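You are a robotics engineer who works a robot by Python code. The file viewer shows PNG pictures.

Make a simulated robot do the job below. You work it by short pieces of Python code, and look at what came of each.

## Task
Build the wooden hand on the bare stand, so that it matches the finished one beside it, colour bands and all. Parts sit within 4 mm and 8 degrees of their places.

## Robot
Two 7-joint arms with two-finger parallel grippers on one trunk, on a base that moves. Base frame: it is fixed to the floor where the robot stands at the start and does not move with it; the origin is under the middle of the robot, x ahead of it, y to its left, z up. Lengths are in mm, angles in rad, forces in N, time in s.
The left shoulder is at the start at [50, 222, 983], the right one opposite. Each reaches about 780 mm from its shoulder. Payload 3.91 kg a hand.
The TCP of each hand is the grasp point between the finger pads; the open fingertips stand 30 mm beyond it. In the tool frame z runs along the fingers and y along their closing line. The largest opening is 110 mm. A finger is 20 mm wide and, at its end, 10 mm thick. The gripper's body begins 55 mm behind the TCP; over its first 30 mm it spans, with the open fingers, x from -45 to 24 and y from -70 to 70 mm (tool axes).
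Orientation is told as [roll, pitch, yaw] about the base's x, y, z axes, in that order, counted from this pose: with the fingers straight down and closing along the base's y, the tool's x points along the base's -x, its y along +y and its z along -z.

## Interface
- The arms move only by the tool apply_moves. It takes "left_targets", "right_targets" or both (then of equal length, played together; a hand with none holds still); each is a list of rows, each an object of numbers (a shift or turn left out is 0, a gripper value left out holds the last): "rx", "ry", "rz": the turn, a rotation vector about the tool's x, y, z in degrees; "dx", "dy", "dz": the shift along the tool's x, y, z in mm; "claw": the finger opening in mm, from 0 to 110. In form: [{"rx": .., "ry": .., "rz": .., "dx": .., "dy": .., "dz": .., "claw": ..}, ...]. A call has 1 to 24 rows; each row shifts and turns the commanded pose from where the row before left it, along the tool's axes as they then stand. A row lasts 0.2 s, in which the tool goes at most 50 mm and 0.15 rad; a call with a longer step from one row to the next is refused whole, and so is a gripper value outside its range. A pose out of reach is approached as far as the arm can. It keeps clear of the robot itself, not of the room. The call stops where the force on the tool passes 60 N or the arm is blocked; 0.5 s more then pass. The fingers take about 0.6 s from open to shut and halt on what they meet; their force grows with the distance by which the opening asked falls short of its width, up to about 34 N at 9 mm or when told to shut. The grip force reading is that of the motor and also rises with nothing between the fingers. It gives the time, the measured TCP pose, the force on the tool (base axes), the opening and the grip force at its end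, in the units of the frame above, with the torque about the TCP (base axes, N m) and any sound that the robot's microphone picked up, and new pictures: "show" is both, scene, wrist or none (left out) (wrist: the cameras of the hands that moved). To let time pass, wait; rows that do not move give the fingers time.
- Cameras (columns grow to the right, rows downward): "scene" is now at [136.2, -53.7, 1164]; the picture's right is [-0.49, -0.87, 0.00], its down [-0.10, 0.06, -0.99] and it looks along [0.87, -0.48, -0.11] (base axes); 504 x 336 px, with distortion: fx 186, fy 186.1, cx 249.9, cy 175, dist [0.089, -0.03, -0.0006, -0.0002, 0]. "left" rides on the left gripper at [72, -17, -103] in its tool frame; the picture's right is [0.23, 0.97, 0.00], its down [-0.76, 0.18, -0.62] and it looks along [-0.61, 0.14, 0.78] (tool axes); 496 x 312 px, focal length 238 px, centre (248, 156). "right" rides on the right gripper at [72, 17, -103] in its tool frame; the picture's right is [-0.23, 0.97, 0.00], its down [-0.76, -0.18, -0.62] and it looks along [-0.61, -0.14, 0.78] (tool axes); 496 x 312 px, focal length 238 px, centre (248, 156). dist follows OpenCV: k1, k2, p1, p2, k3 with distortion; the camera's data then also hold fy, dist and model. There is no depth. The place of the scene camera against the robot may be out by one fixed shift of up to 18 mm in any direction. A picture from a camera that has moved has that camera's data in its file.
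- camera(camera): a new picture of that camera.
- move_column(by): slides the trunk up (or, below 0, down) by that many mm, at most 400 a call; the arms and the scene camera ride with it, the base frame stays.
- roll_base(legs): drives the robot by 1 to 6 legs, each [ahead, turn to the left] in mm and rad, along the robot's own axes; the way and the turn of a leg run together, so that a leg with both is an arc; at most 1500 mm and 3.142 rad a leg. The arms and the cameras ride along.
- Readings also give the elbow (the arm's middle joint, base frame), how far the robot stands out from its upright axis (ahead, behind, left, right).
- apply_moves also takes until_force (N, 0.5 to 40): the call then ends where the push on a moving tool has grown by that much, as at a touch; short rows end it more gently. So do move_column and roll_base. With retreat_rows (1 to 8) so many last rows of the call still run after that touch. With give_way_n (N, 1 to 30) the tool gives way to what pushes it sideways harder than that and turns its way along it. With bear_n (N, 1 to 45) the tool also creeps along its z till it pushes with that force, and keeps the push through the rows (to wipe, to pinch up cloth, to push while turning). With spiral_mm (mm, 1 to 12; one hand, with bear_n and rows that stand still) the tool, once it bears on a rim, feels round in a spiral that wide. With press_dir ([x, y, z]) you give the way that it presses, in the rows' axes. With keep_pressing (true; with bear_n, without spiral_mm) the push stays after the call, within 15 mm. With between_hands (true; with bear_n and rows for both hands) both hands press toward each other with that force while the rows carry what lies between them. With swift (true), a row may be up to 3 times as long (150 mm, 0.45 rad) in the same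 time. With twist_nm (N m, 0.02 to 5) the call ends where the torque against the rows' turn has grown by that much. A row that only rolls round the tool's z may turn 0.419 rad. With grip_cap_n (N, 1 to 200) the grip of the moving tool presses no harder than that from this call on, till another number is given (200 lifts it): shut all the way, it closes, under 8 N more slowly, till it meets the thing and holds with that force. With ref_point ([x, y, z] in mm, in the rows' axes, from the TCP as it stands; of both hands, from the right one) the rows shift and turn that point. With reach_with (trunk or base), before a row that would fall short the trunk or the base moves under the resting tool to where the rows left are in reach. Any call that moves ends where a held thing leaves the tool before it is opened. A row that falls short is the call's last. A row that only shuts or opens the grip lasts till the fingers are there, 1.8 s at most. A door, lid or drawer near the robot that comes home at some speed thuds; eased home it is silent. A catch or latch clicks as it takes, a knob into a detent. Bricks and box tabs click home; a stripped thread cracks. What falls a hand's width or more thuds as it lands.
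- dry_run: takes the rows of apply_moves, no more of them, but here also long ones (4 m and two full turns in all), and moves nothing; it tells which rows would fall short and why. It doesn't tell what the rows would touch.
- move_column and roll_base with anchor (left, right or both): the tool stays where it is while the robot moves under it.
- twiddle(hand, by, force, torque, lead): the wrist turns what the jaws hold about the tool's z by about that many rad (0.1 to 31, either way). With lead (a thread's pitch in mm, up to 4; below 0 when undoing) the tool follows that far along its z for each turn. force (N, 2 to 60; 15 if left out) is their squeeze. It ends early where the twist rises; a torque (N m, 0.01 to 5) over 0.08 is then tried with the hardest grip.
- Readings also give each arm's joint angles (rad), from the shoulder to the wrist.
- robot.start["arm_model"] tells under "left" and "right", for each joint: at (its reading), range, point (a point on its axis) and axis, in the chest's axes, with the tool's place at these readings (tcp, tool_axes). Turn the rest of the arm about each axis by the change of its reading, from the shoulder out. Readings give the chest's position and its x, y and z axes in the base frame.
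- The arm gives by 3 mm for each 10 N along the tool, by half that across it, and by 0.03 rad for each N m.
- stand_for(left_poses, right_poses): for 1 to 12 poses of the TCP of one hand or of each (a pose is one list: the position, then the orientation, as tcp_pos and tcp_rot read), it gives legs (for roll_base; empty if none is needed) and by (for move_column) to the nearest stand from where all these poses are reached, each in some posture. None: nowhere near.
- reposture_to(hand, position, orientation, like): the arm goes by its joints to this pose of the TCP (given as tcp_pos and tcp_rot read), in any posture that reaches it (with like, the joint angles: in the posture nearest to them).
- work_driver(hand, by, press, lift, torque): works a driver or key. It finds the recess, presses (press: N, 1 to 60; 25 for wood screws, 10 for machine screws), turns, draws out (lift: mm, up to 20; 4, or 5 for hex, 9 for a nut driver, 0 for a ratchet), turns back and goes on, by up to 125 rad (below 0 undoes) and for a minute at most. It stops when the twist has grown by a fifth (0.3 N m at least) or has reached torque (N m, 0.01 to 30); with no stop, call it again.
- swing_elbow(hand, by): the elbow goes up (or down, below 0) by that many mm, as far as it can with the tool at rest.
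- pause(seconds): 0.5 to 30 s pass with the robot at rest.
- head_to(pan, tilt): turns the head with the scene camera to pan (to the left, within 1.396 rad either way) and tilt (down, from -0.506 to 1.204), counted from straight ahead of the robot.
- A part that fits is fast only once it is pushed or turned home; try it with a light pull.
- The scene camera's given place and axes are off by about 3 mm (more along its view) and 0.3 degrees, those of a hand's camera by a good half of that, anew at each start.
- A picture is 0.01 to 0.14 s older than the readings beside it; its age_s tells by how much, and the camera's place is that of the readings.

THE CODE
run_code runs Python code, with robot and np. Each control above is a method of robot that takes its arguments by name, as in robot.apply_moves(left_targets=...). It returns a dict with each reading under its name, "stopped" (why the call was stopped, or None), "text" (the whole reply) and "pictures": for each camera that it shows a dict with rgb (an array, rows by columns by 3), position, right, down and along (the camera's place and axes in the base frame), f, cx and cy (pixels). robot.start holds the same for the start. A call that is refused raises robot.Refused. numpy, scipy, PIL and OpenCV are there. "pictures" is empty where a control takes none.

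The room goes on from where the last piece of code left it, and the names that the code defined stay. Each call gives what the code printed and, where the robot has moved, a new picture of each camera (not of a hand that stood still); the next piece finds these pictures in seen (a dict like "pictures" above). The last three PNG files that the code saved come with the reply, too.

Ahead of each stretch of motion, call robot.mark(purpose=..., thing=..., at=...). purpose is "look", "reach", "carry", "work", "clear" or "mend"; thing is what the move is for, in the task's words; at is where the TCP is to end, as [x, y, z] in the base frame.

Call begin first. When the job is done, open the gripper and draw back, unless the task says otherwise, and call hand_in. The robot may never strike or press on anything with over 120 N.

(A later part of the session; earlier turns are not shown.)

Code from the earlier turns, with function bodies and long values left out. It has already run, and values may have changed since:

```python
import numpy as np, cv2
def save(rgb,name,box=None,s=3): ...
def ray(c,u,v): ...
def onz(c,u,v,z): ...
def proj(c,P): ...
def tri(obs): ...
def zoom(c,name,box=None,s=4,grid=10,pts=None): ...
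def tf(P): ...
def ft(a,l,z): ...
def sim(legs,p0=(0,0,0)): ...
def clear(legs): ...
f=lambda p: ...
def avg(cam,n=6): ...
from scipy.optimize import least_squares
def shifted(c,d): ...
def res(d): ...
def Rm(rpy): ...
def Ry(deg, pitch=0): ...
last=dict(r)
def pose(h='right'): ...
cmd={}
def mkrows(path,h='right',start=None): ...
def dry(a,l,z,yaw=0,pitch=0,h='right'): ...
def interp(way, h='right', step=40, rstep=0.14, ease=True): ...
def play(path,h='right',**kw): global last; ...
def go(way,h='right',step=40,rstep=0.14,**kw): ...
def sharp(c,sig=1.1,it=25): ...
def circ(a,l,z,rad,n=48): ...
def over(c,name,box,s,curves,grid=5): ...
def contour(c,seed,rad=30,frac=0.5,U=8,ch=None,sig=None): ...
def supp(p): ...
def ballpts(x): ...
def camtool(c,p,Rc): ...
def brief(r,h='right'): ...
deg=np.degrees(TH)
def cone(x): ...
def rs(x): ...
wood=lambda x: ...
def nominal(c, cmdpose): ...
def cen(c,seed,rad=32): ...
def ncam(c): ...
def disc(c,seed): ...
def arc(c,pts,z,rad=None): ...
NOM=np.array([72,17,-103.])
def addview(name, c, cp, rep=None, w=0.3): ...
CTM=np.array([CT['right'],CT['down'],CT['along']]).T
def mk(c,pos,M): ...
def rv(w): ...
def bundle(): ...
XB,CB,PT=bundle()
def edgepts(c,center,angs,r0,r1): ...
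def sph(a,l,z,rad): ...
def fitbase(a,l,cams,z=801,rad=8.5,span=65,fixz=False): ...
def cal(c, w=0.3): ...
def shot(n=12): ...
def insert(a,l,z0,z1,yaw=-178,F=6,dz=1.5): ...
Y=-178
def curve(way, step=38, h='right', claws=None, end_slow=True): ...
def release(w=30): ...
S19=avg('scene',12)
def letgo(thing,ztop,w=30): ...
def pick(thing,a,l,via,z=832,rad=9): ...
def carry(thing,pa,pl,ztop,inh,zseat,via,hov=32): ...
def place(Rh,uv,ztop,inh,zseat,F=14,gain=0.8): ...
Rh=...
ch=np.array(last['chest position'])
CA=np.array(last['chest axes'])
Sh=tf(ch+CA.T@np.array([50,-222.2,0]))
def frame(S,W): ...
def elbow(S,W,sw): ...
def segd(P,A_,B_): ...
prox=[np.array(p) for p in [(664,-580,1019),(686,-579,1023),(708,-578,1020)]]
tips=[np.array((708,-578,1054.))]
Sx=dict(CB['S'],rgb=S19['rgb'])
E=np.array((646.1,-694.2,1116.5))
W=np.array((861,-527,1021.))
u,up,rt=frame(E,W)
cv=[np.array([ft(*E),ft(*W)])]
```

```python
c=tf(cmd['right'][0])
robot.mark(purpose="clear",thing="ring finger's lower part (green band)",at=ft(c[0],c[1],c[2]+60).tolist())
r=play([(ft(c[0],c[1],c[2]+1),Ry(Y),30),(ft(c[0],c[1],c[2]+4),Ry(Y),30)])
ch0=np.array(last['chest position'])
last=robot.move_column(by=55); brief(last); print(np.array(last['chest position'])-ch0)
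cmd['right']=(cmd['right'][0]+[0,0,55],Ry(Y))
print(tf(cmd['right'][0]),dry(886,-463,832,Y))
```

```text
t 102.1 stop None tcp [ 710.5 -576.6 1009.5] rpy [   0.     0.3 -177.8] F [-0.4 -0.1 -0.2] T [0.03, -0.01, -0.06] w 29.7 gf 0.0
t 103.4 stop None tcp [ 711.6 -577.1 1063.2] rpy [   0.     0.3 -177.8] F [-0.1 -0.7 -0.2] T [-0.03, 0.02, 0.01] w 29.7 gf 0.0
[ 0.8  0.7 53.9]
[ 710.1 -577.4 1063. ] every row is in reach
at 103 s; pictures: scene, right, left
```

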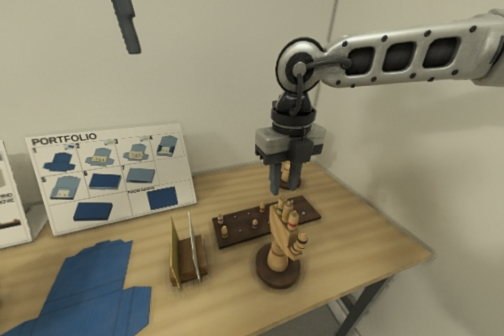

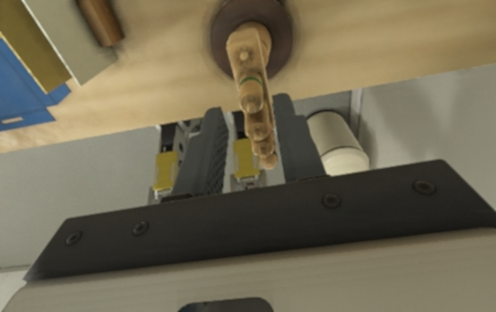

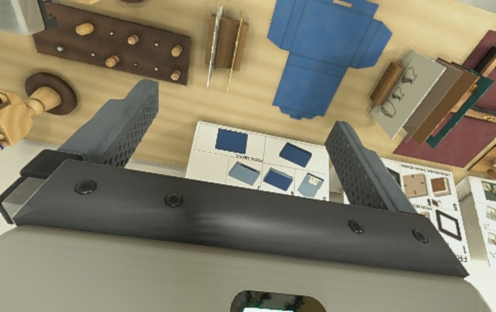

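```python
Rtop=shot(12)
inh=pick("little finger's lower part (blue band)",886.5,-462.5,[(740,-560,1066),(825,-495,1010)],rad=8)
if inh is not None:
    print(tf(last['chest position']))
    Rg=shot(6); zoom(sharp(Rg),'b.png',(190,60,310,185),6,5)
    Rh=carry("little finger's lower part (blue band)",730,-577,978.3,inh,1007,[(825,-495,1020),(754,-564,1044)])
```

```text
t 106.4 stop None tcp [ 887.7 -462.6  833.5] rpy [   0.     0.2 -177.8] F [-1.1 -0.1  0.2] T [0.03, -0.01, -0.04] w 29.7 gf 0.0
before [ 888.3 -461.9  801.     7.8] 0.11 [0.9 0.4] elbow [ 658.6 -607.9 1121.1]
t 107.2 stop None tcp [ 887.3 -462.7  834.7] rpy [  -0.1    0.3 -177.8] F [-1.4  1.4 -0.3] T [0.04, -0.02, 0.0] w 15.0 gf 33.6
held [ 888.3 -462.6  801.     7.8] 0.22 [ 0.9 -0.2]
[ 308.9 -386.3 1157. ]
t 109.9 stop None tcp [ 731.  -576.1 1039.6] rpy [   0.1    0.3 -177.8] F [0.1 0.5 0. ] T [0.01, -0.05, -0.01] w 15.0 gf 33.8
[249.9  92.3] [1.6 1.6 0.5] [ 729.6 -576.3 1039.1]
at 110 s; pictures: scene, right, b.png, a.png
```

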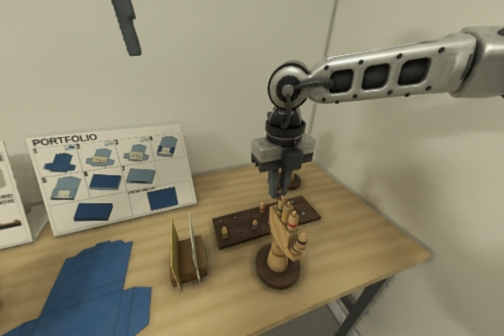

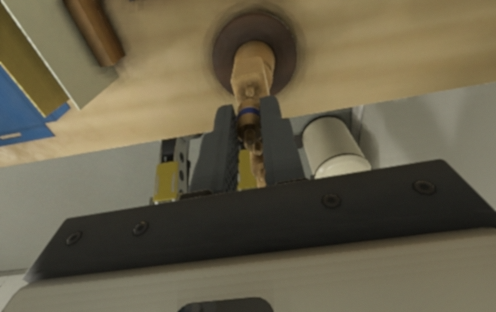

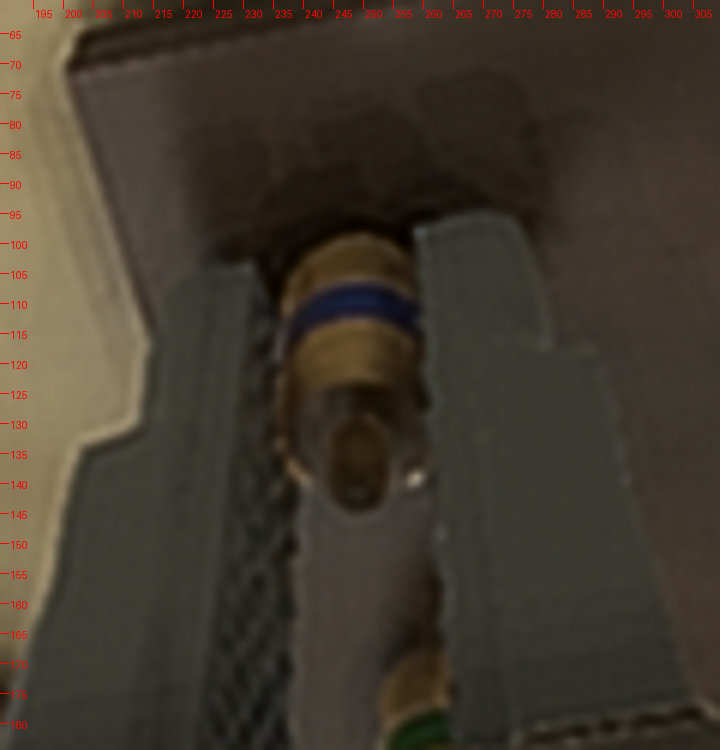

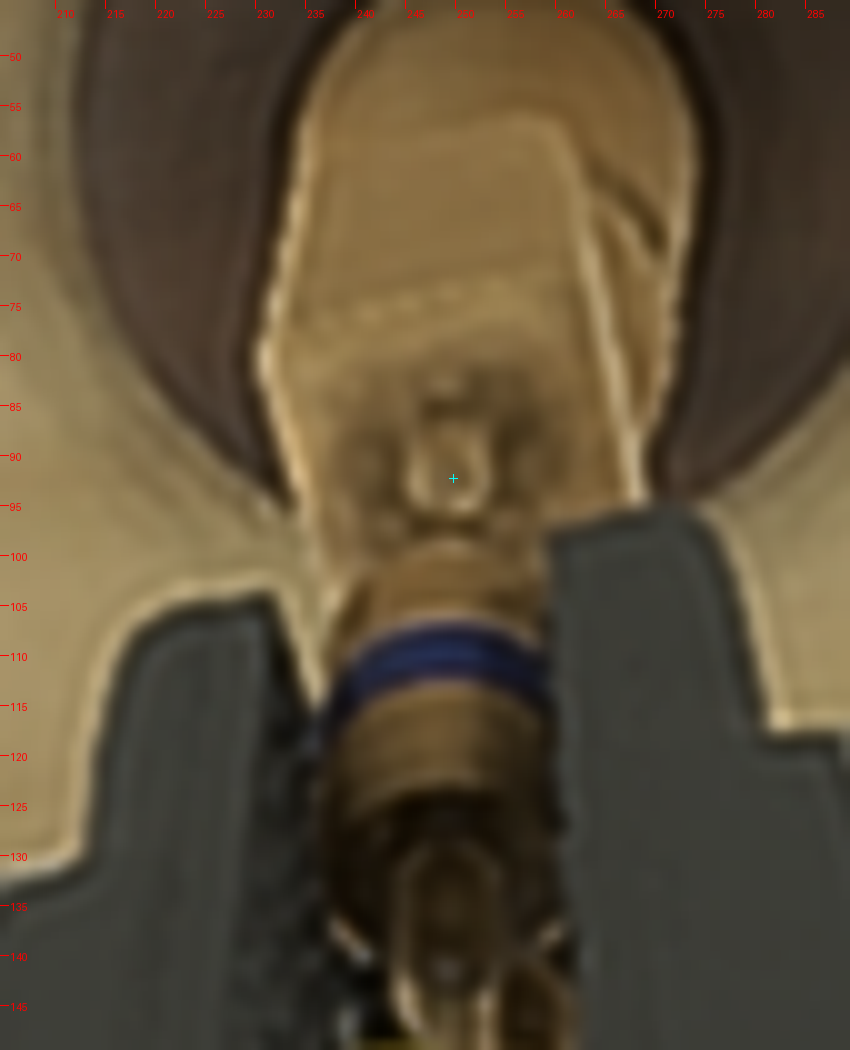

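```python
r=place(Rh,(249.4,92.2),978.3,inh,1007)
Rq=shot(12)
zoom(sharp(Rtop),'c.png',(215,30,300,180),7,5)
```

```text
peg [ 730.2 -576.7  978.3] shift [-0.3 -0.2] -> 728.9 -576.9
t 112.9 stop None tcp [ 732.2 -576.2 1009.3] rpy [   0.     0.5 -177.9] F [ 3.6 -3.2 10.5] T [-0.02, -0.02, 0.02] w 15.0 gf 34.1
   ['heard: snap']
z 1010.0
at 113 s; pictures: scene, right, a.png, b.png, c.png
```

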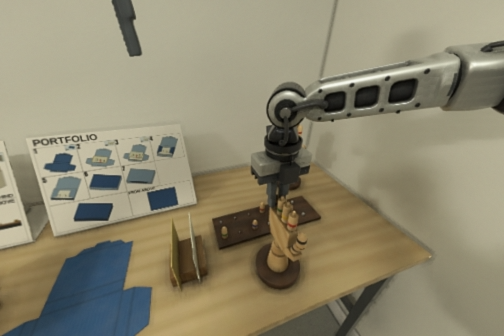

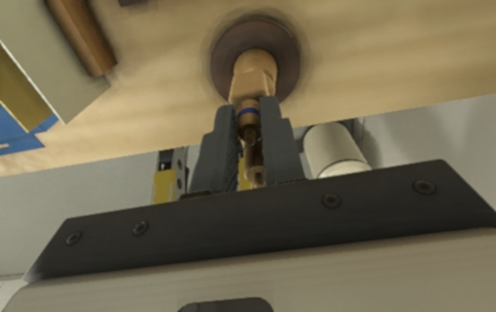

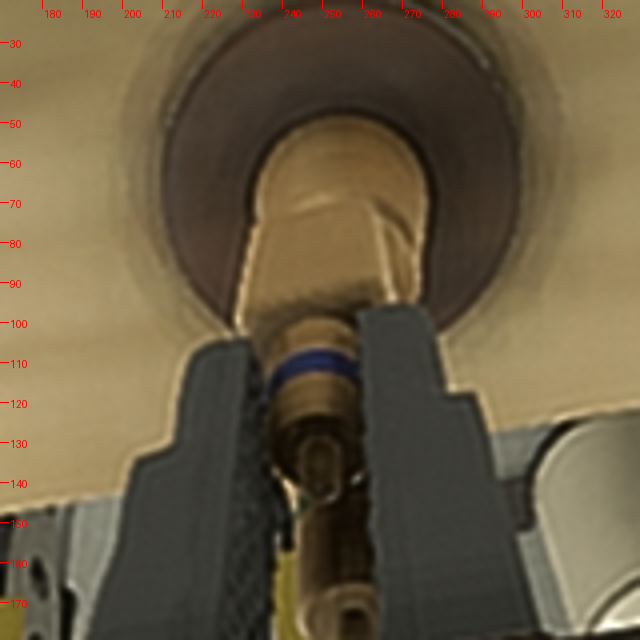

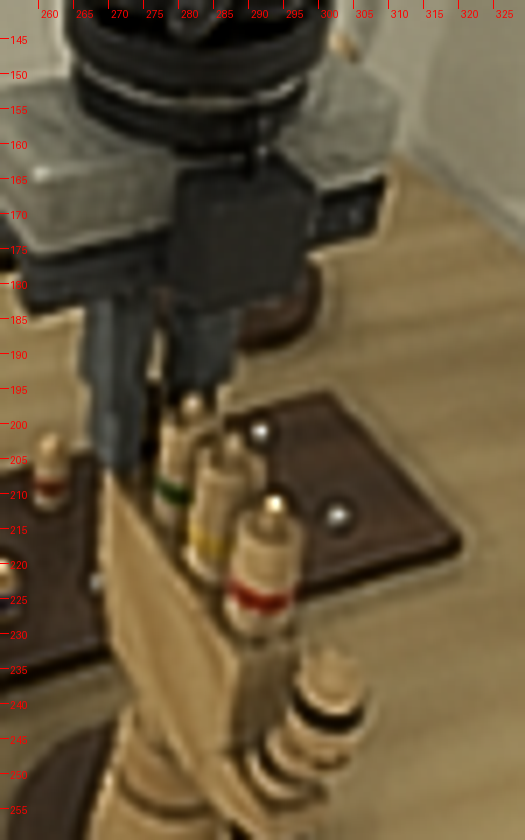

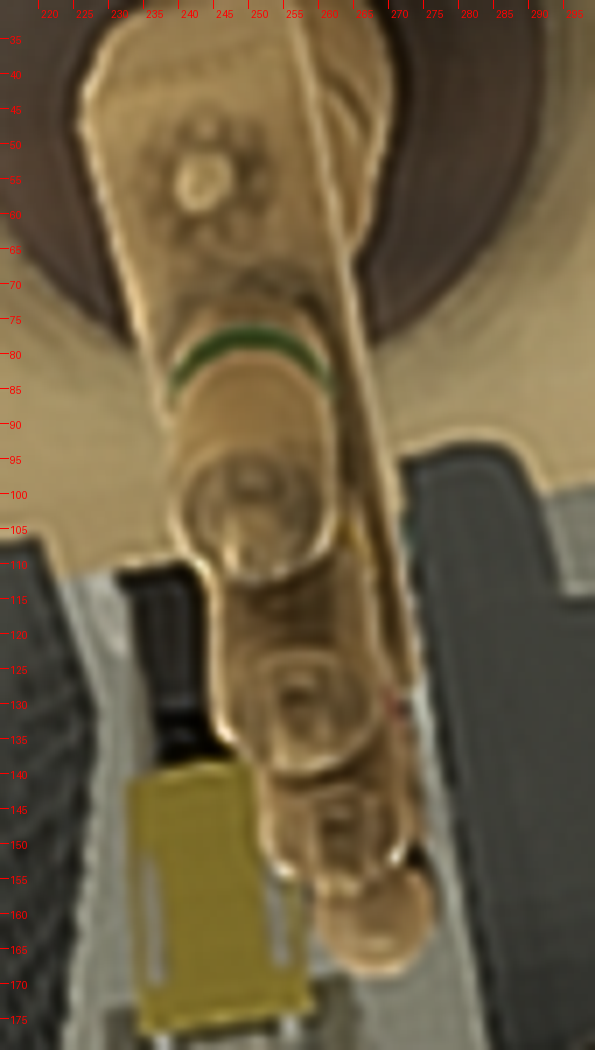

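```python
CTc=mk(Rq,NOM+XB[:3],rv(XB[3:6])@CTM)
for n,(u,v,x) in dict(red=(248.7,147.5,1.5),yel=(248.3,156.5,1.6),grn=(249.7,155,-1.5),blu=(249.3,140.5,.9)).items():
    o,d=ray(CTc,u,v); P=o+d*(x-o[0])/d[0]; print(n,P,832-P[2], PT[n][2])
for n,(u,v,a) in dict(grn=(250.7,108.5,708.7),yel=(257.5,135,686.6),red=(263.3,152,664.6)).items():
    o,d=ray(Rtop,u,v);o=tf(o);d=tf(d); print(n,o+d*(a-o[0])/d[0])
cq=contour(Rq,(255,56),28,0.4,ch=wood); cq=cq[cq[:,1]<72]
s=least_squares(lambda x:(supp(proj(Rq,circ(x[0],x[1],805.5,27.8)))-supp(cq))[(deg>195)&(deg<355)],[697,-577]);print('cone',s.x,np.std(s.fun))
```

```text
red [ 1.5  0.  -7.6] 839.6053457949963 842.6416279520154
yel [  1.6  -0.2 -14.8] 846.8234379274206 846.4739307940373
grn [-1.5 -0.1 -9.9] 841.9180465925435 843.1939142872845
blu [ 0.9  0.2 -0.8] 832.7774665114326 830.657197583008
grn [ 708.7 -577.9 1022.7]
yel [ 686.6 -578.9 1022.2]
red [ 664.6 -580.2 1014.8]
cone [ 696.3 -577.9] 0.24126262986120983
at 113 s; pictures: none, as the robot has not moved
```

```python
r=letgo("little finger's lower part (blue band)",1048)
inh=pick("ring fingertip (green band)",826.5,-463.2,[(750,-556,1052),(805,-490,1000)],rad=8.5)
if inh is not None:
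    Rg=shot(6); zoom(sharp(Rg),'b.png',(190,60,310,185),6,5)
    Rh=carry("ring fingertip (green band)",708.5,-577.8,1019,inh,1047.5,[(800,-490,1040),(735,-556,1085)])
```

```text
t 114.1 stop None tcp [ 730.8 -577.1 1048.3] rpy [  -0.1   -0.1 -177.8] F [-0.  -0.5  0.6] T [0.0, -0.02, -0.02] w 30.1 gf 0.1
t 116.7 stop None tcp [ 827.2 -462.5  831.8] rpy [   0.1   -0.1 -177.8] F [-0.5  0.5 -0.1] T [-0.01, 0.03, -0.01] w 30.1 gf 0.1
before [ 827.8 -463.2  801.     8.4] 0.14 [ 0.1 -0.3] elbow [ 655.9 -655.5 1152. ]
t 117.2 stop None tcp [ 827.3 -462.7  831.8] rpy [   0.1    0.1 -177.8] F [-0.7 -0.4  0.2] T [-0.02, -0.02, 0.01] w 15.3 gf 33.9
held [ 827.9 -462.9  801.     8.2] 0.22 [ 0.2 -0.1]
t 120.2 stop None tcp [ 708.5 -576.5 1080.4] rpy [   0.1    0.1 -177.8] F [-0.4 -0.8  0.6] T [0.01, -0.03, 0.0] w 15.3 gf 34.1
[249.   93.3] [ 1.6 -0.1  0.6] [ 708.8 -577.8 1079.7]
at 120 s; pictures: scene, right, b.png, a.png
```

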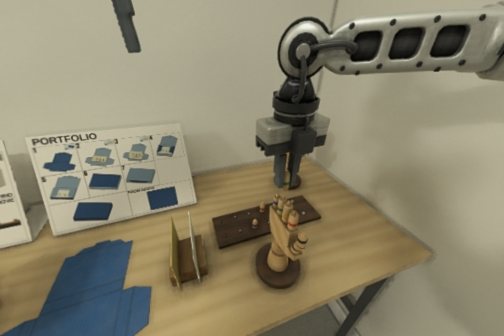

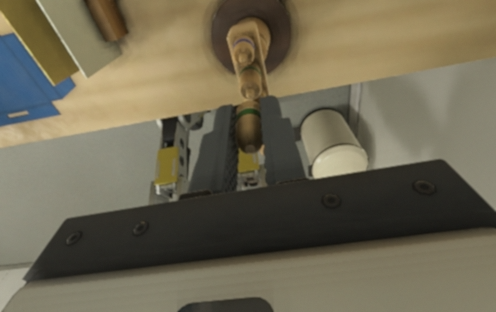

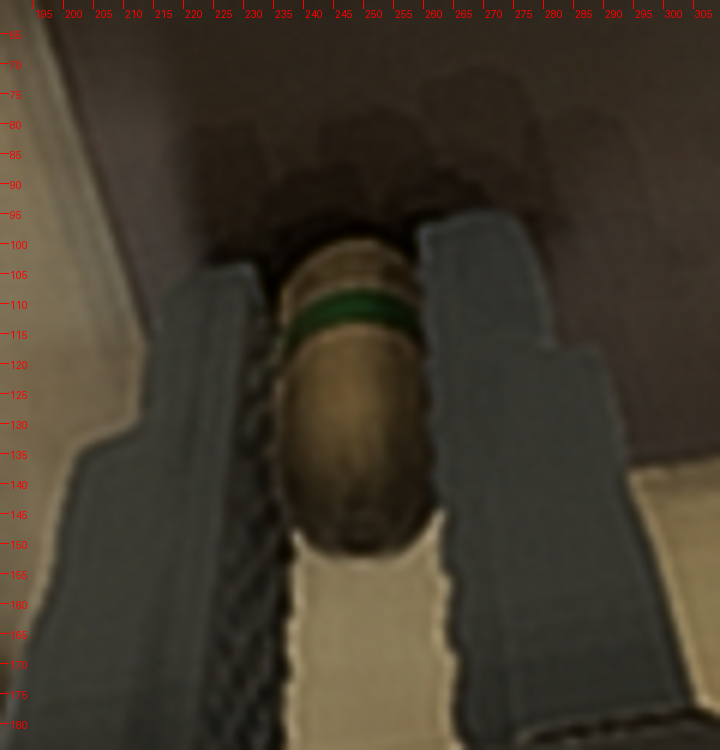

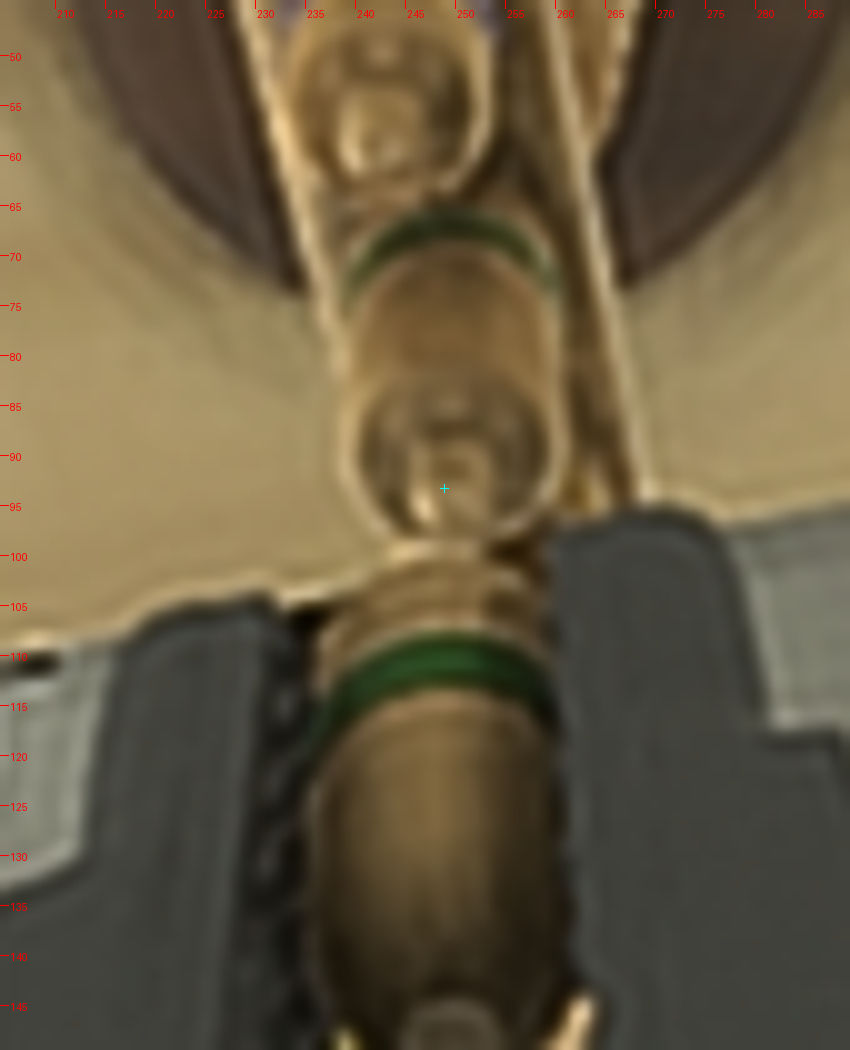

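```python
r=place(Rh,(249.9,94.7),1019.8,inh,1047.5)
```

```text
peg [ 707.7 -578.3 1019.8] shift [-1.3 -0.5] -> 707.3 -578.2
t 123.1 stop None tcp [ 708.1 -578.4 1050.1] rpy [  -0.1    0.6 -177.8] F [ 2.7  0.3 13.5] T [0.03, -0.07, 0.0] w 15.3 gf 34.0
   ['heard: snap']
z 1051.1
at 123 s; pictures: scene, right, a.png, b.png
```

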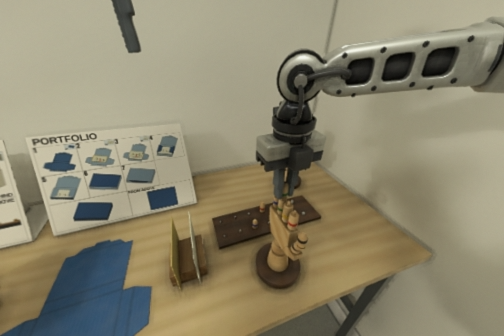

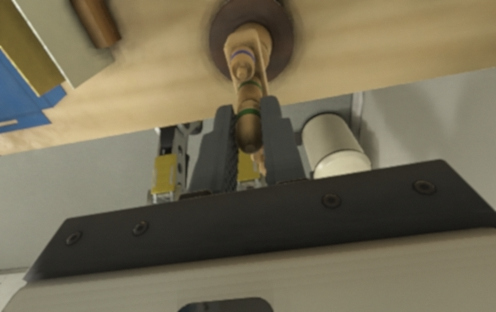

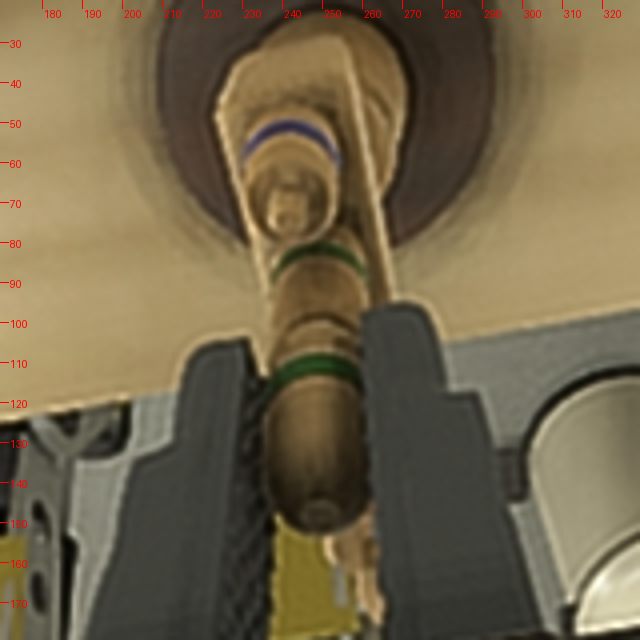

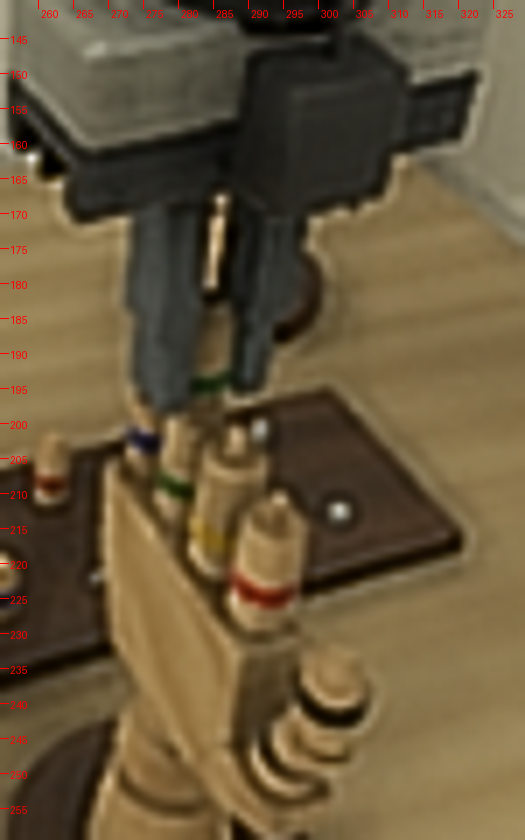

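```python
r=letgo("ring fingertip (green band)",1096)
inh=pick("little fingertip (blue band)",827.5,-562.3,[(745,-572,1098),(815,-564,1020)],rad=7.8)
if inh is not None:
    Rg=shot(6); zoom(sharp(Rg),'b.png',(190,60,310,185),6,5)
    Rh=carry("little fingertip (blue band)",730.8,-577,1009.5,inh,1038,[(815,-564,1030),(756,-573,1075)])
```

```text
t 124.7 stop None tcp [ 707.6 -578.7 1098. ] rpy [   0.1   -0.1 -177.8] F [0.6 0.2 0.1] T [0.02, -0.01, 0.06] w 30.4 gf 0.0
t 127.6 stop None tcp [ 828.  -561.9  832.8] rpy [   0.1   -0.2 -177.7] F [-0.1  0.   0.4] T [-0.01, -0.01, 0.05] w 30.4 gf 0.0
before [ 828.4 -563.   801.     7.8] 0.16 [ 0.7 -1. ] elbow [ 632.9 -731.  1154.1]
t 128.1 stop None tcp [ 828.1 -562.1  832.7] rpy [   0.2   -0.1 -178.1] F [ 0.3 -0.3  0.2] T [-0.06, 0.01, -0.02] w 13.9 gf 34.4
held [ 828.8 -562.1  801.     7.4] 0.23 [ 1.2 -0.2]
t 130.8 stop None tcp [ 726.7 -575.7 1070.6] rpy [   0.2    0.  -178.1] F [-0.3  0.2  0.4] T [-0.0, -0.01, -0.01] w 13.9 gf 34.0
[249.5  91.3] [-0.4  2.  -0.2] [ 729.5 -576.2 1069.9]
at 131 s; pictures: scene, right, b.png, a.png
```

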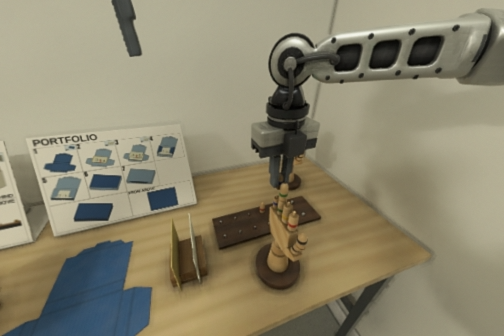

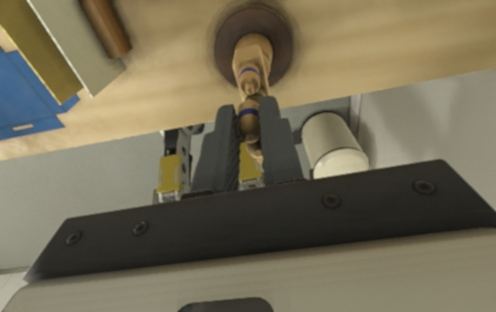

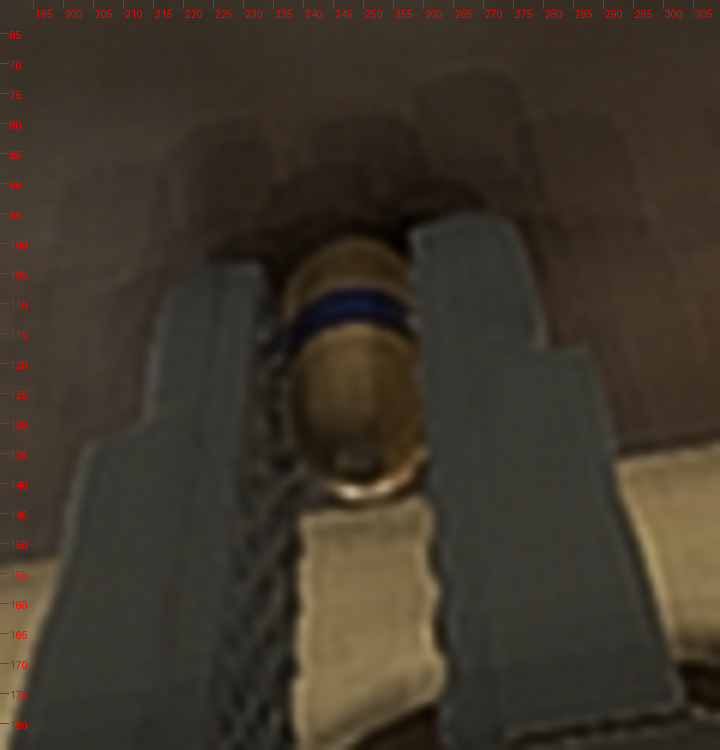

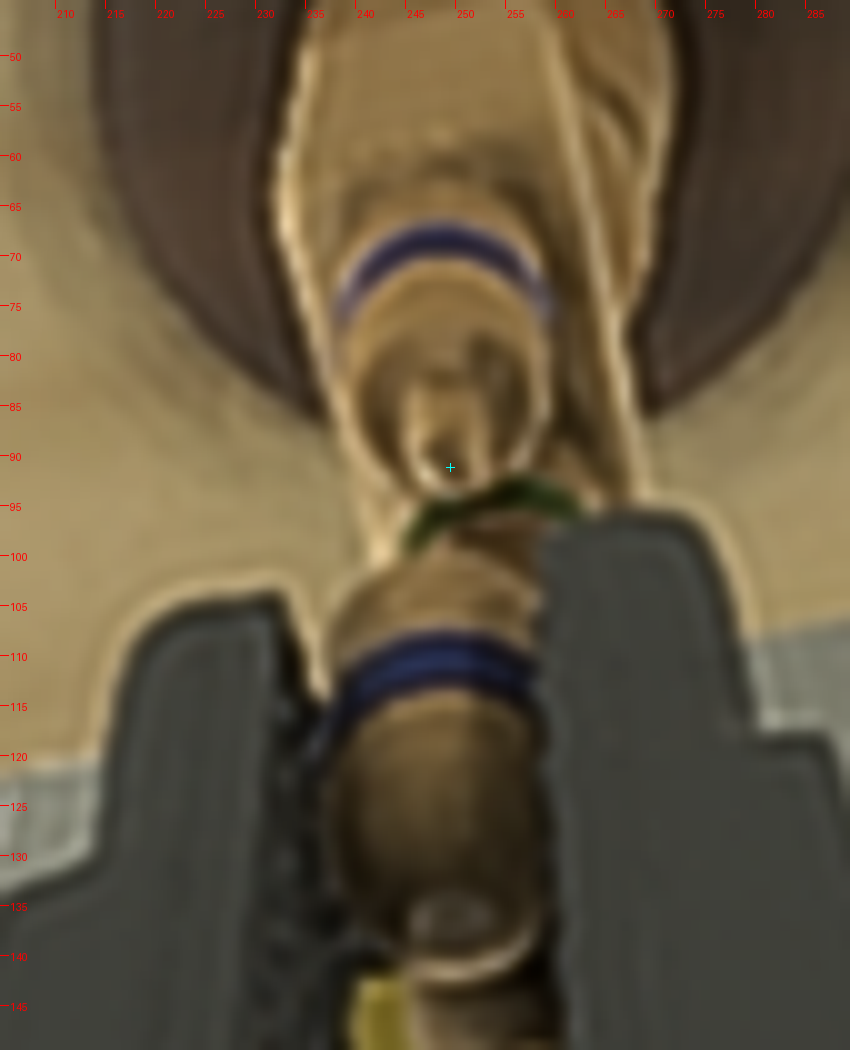

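```python
r=place(Rh,(249.1,90.2),1009.5,inh,1038)
```

```text
peg [ 731.7 -576.8 1009.5] shift [ 1.  -0.5] -> 730.4 -577.2
t 133.9 stop None tcp [ 731.3 -577.7 1040.5] rpy [   0.3    0.1 -178.2] F [-1.5 -0.7  6.6] T [-0.02, 0.06, 0.04] w 13.9 gf 34.4
   ['heard: snap']
z 1040.2
at 134 s; pictures: scene, right, a.png, b.png
```

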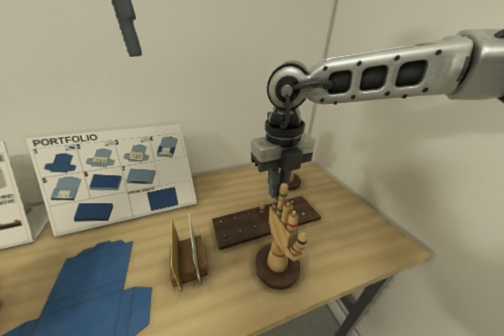

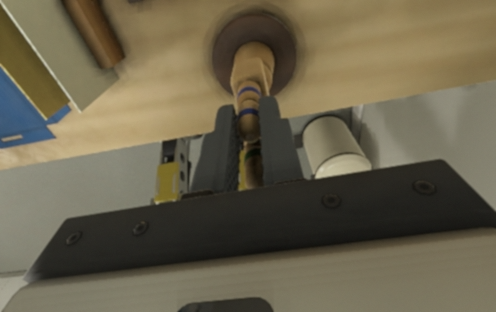

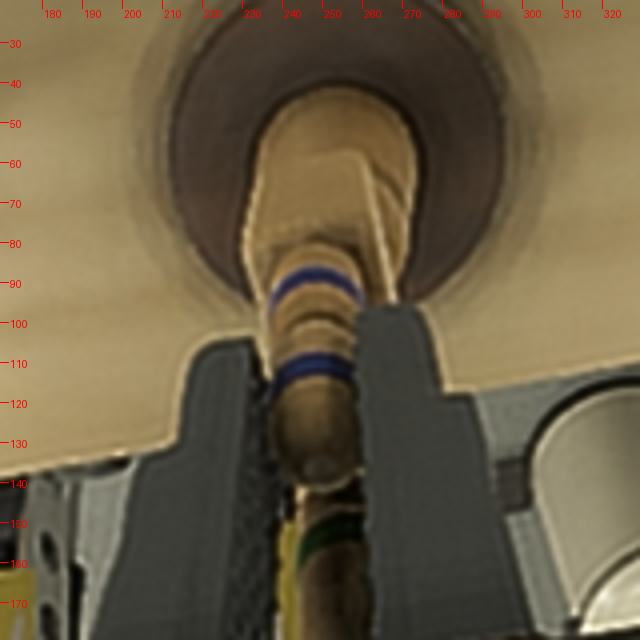

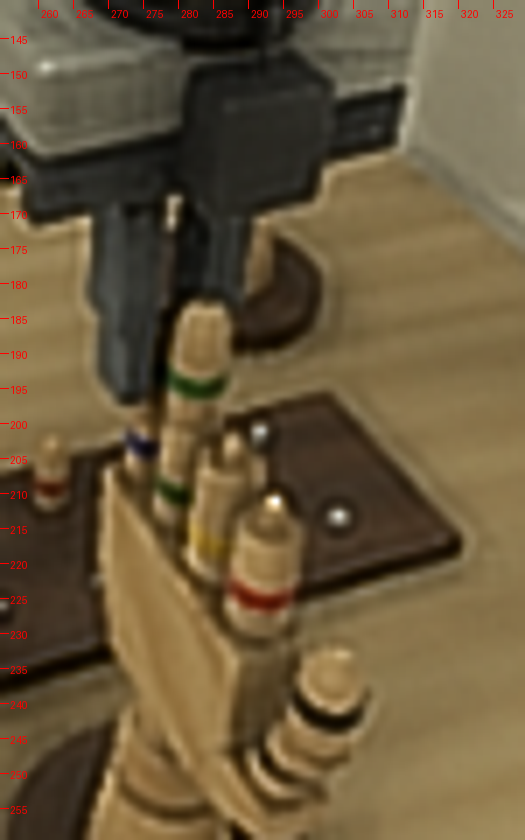

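```python
r=letgo("little fingertip (blue band)",1080)
inh=pick("index fingertip (red band)",888,-611.3,[(765,-584,1082),(835,-602,1010)],rad=8.7)
if inh is not None:
    Rg=shot(6); zoom(sharp(Rg),'b.png',(190,60,310,185),6,5)
    Rh=carry("index fingertip (red band)",664.6,-579.9,1017,inh,1046.5,[(815,-615,1050),(725,-612,1106),(676,-590,1100)])
```

```text
t 135.2 stop None tcp [ 731.8 -576.4 1081. ] rpy [   0.3    0.1 -178.2] F [0.1 1.1 0.5] T [0.01, -0.02, 0.02] w 29.8 gf 0.0
t 138.0 stop None tcp [ 888.3 -610.4  834.8] rpy [   0.3    0.1 -178.2] F [ 0.5 -0.2  0.7] T [0.01, -0.01, -0.03] w 29.8 gf 0.1
before [ 890.1 -611.8  801.     8.9] 0.09 [ 1.5 -0.5] elbow [ 639.3 -711.  1132.8]
t 138.5 stop None tcp [ 888.4 -610.6  834.7] rpy [   0.3    0.1 -178.2] F [-0.7  0.7 -0.7] T [0.03, 0.01, 0.04] w 15.8 gf 34.2
held [ 889.9 -611.6  801.     8.8] 0.18 [ 1.3 -0.2]
t 141.8 stop None tcp [ 663.5 -579.9 1080. ] rpy [   0.3    0.1 -178.2] F [ 0.1 -1.1  0.2] T [0.02, 0.0, 0.01] w 15.8 gf 33.7
[248.8  91.1] [1.3 0.7 1.6] [ 663.6 -579.5 1079. ]
at 142 s; pictures: scene, right, b.png, a.png
```

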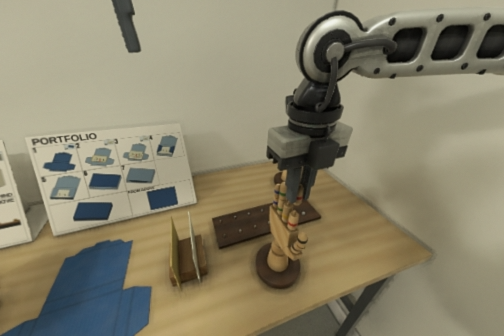

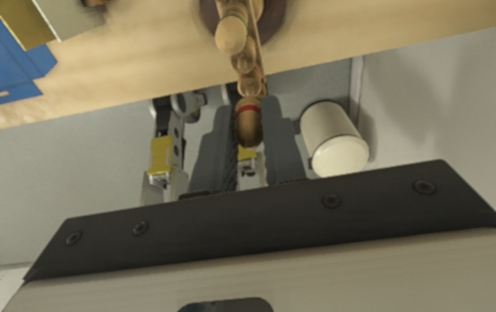

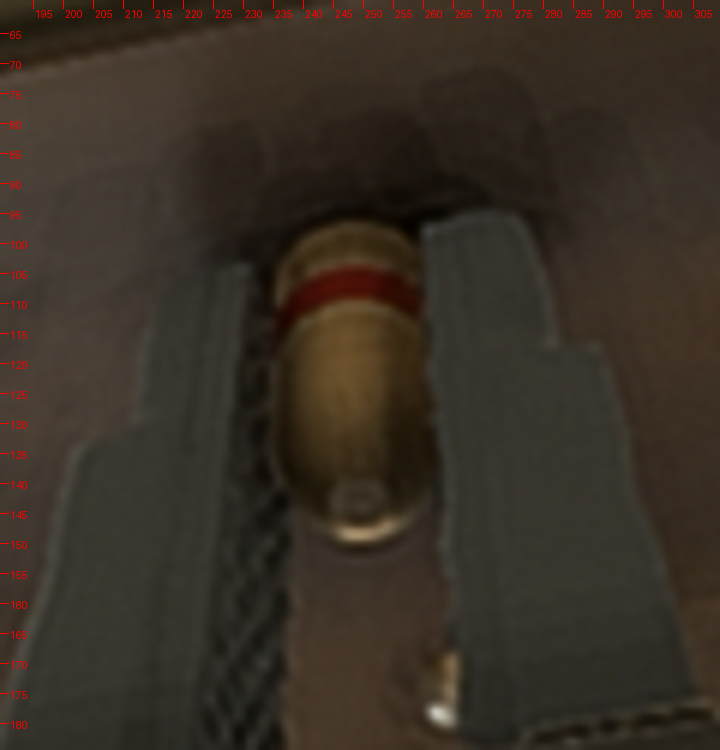

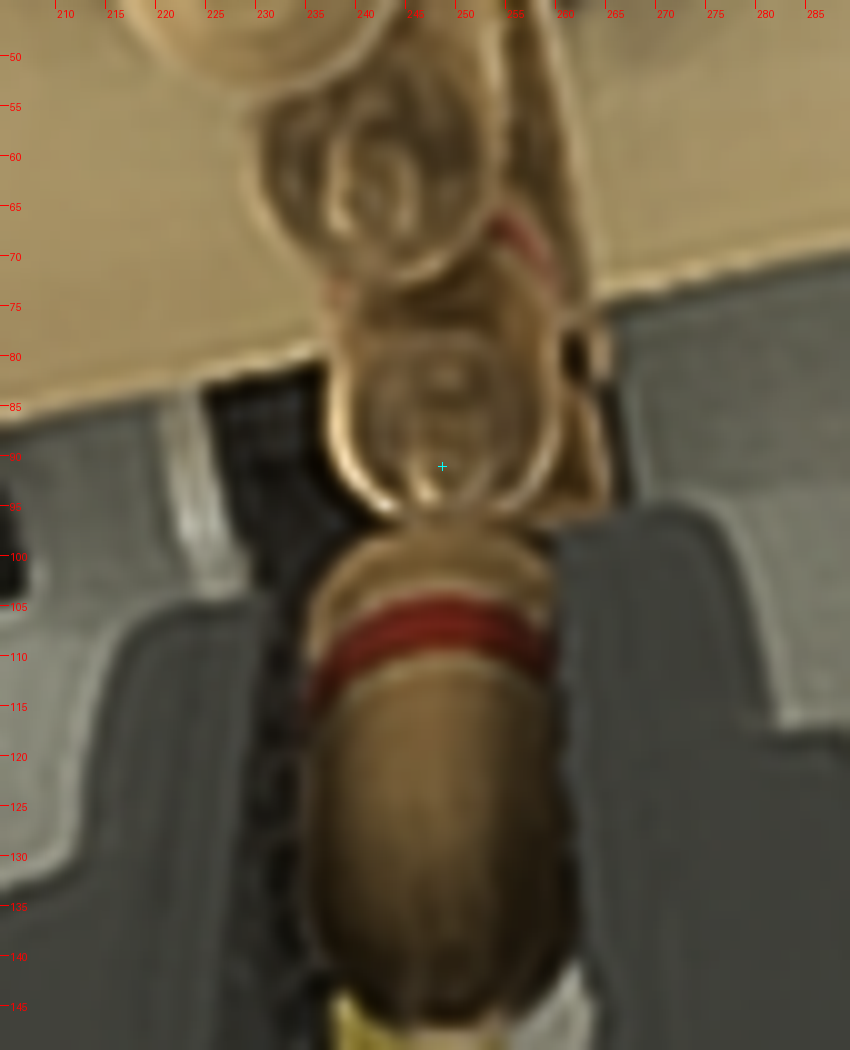

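```python
print('yellow peg',tf(onz(Rh,242,65,1023)))
r=place(Rh,(249,91.5),1017,inh,1046.5)
```

```text
yellow peg [ 685.7 -579.4 1023. ]
peg [ 664.3 -580.  1017. ] shift [-0.7 -0.3] -> 662.7 -579.9
t 145.4 stop stopped in row 13 (right hand): the force on the tool changed by as much as was asked; the commanded pose now lies on the row's line, as far along as the tool got tcp [ 664.5 -580.1 1050.2] rpy [   0.4    0.2 -178.2] F [0.6 0.2 0.6] T [0.0, 0.0, 0.0] w 15.8 gf 34.1
   ['heard: snap', "stopped in row 13 (right hand): the force on the tool changed by as much as was asked; the commanded pose now lies on the row's line, as far along as the tool got"]
z 1050.0
at 145 s; pictures: scene, right, a.png, b.png
```

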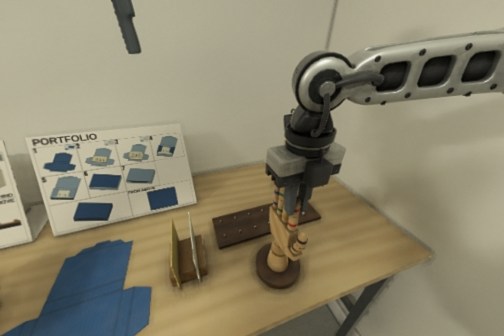

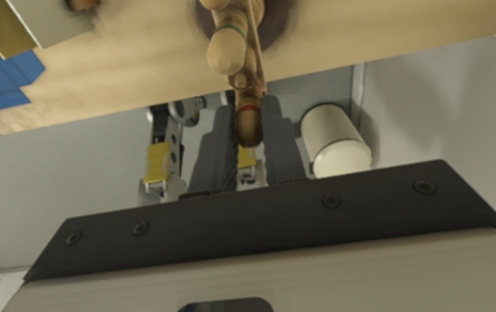

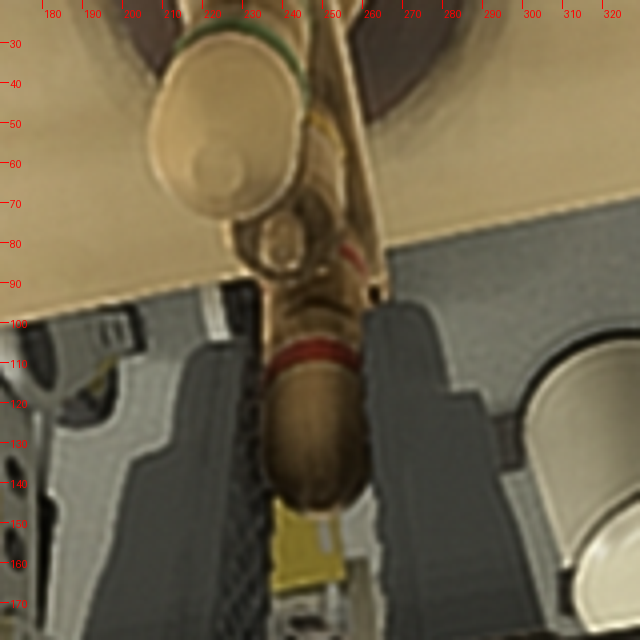

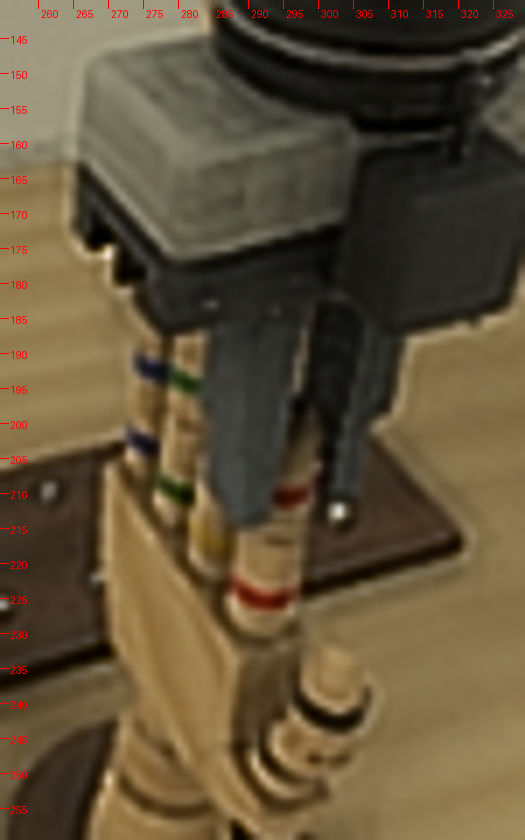

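```python
r=letgo("index fingertip (red band)",1100)
inh=pick("middle fingertip (yellow band)",829,-661.8,[(715,-625,1104),(805,-655,1020)],rad=9)
if inh is not None:
    Rg=shot(6); zoom(sharp(Rg),'b.png',(190,60,310,185),6,5)
    Rh=carry("middle fingertip (yellow band)",686.4,-579.1,1023.5,inh,1053,[(800,-655,1050),(730,-625,1112),(686.4-inh[0],-579.1-inh[1],1112)])
```

```text
t 146.7 stop None tcp [ 663.5 -578.2 1100.3] rpy [   0.3    0.2 -178.2] F [0.5 0.2 0.7] T [-0.0, 0.02, -0.02] w 30.0 gf 0.0
t 149.8 stop None tcp [ 829.9 -661.7  830.7] rpy [   0.4    0.1 -178.2] F [-0.8 -0.5 -0.4] T [-0.02, 0.01, -0.02] w 30.0 gf 0.1
before [ 828.5 -662.5  801.     9.2] 0.13 [-1.2 -1.1] elbow [ 605.9 -782.1 1153.2]
t 150.4 stop None tcp [ 829.9 -661.2  831.4] rpy [   0.4    0.2 -178.2] F [-0.2 -0.9  1.7] T [-0.01, -0.03, -0.02] w 16.6 gf 34.0
held [ 829.  -662.1  801.     8.8] 0.78 [-0.7 -0.5]
t 153.6 stop None tcp [ 688.6 -578.8 1084.9] rpy [   0.    -0.3 -178.3] F [0.2 0.3 0.3] T [0.02, -0.01, 0.0] w 16.6 gf 33.8
[250.6  93.6] [ 1.6  2.1 -0.9] [ 687.6 -578.  1084.7]
at 154 s; pictures: scene, right, b.png, a.png
```

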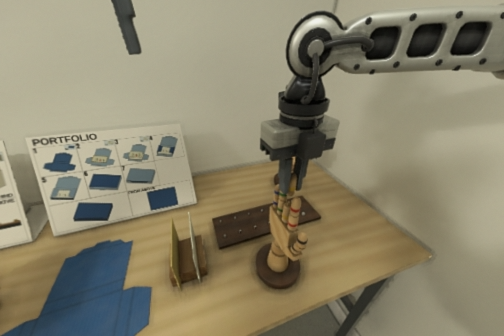

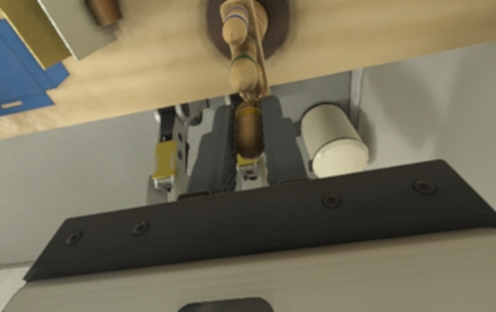

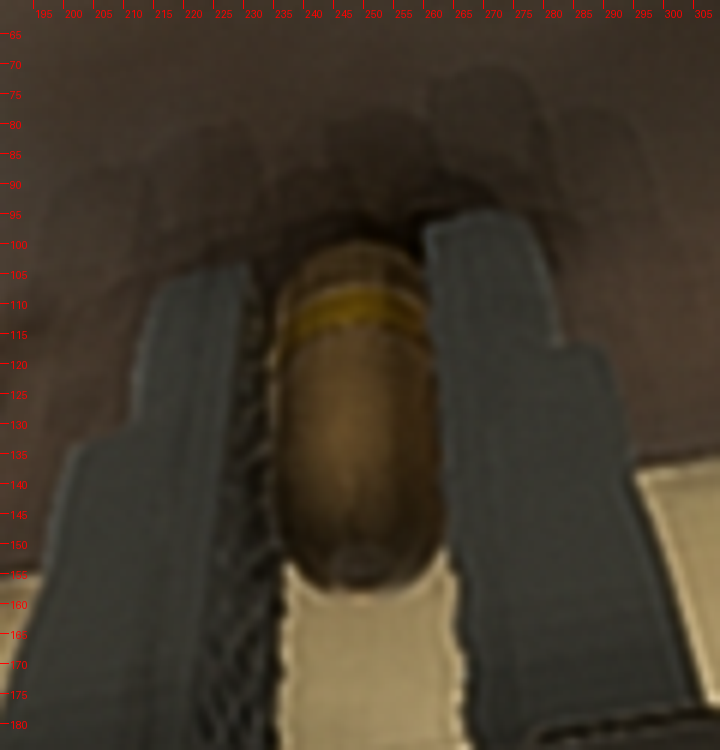

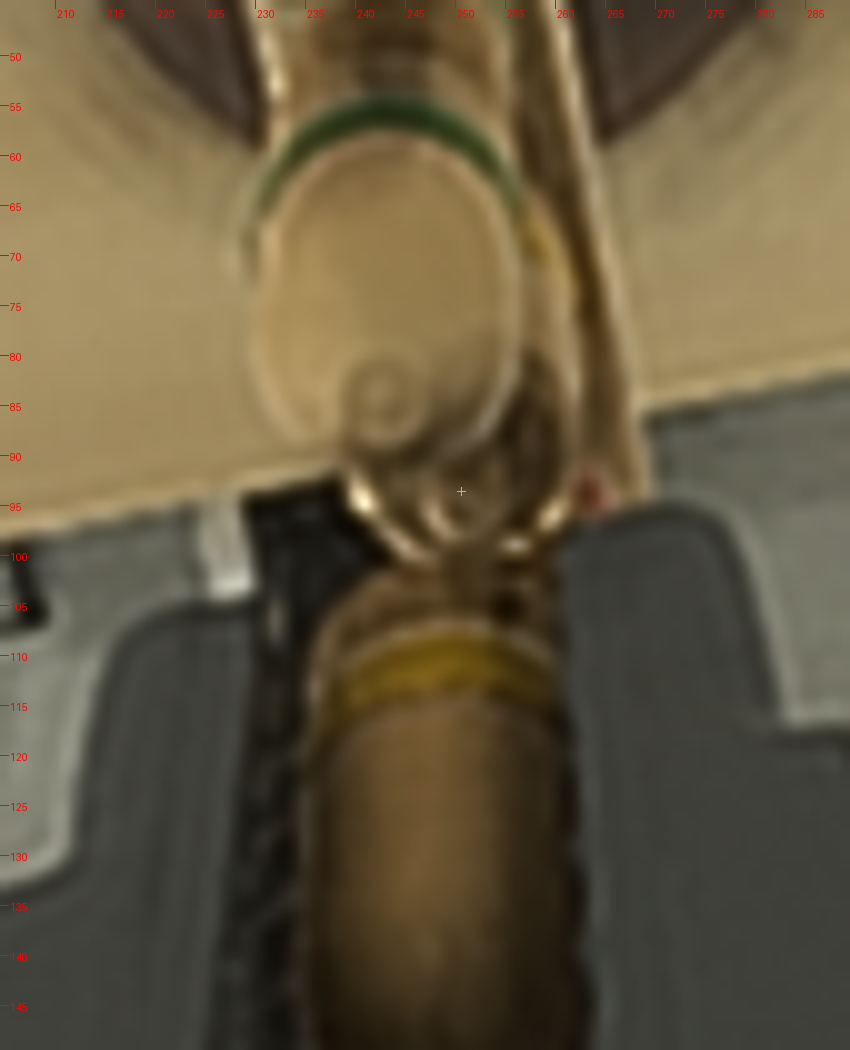

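```python
r=place(Rh,(251,95),1023.5,np.array([-1.0,-0.1]),1052.5)
```

```text
peg [ 685.3 -579.1 1023.5] shift [-1.3 -1.1] -> 686.1 -579.5
t 156.7 stop None tcp [ 687.9 -579.9 1055.2] rpy [   0.     0.3 -178.2] F [ 2.2 -1.  11.7] T [-0.03, -0.07, 0.0] w 16.6 gf 34.3
   ['heard: snap']
z 1054.7
at 157 s; pictures: scene, right, a.png, b.png
```

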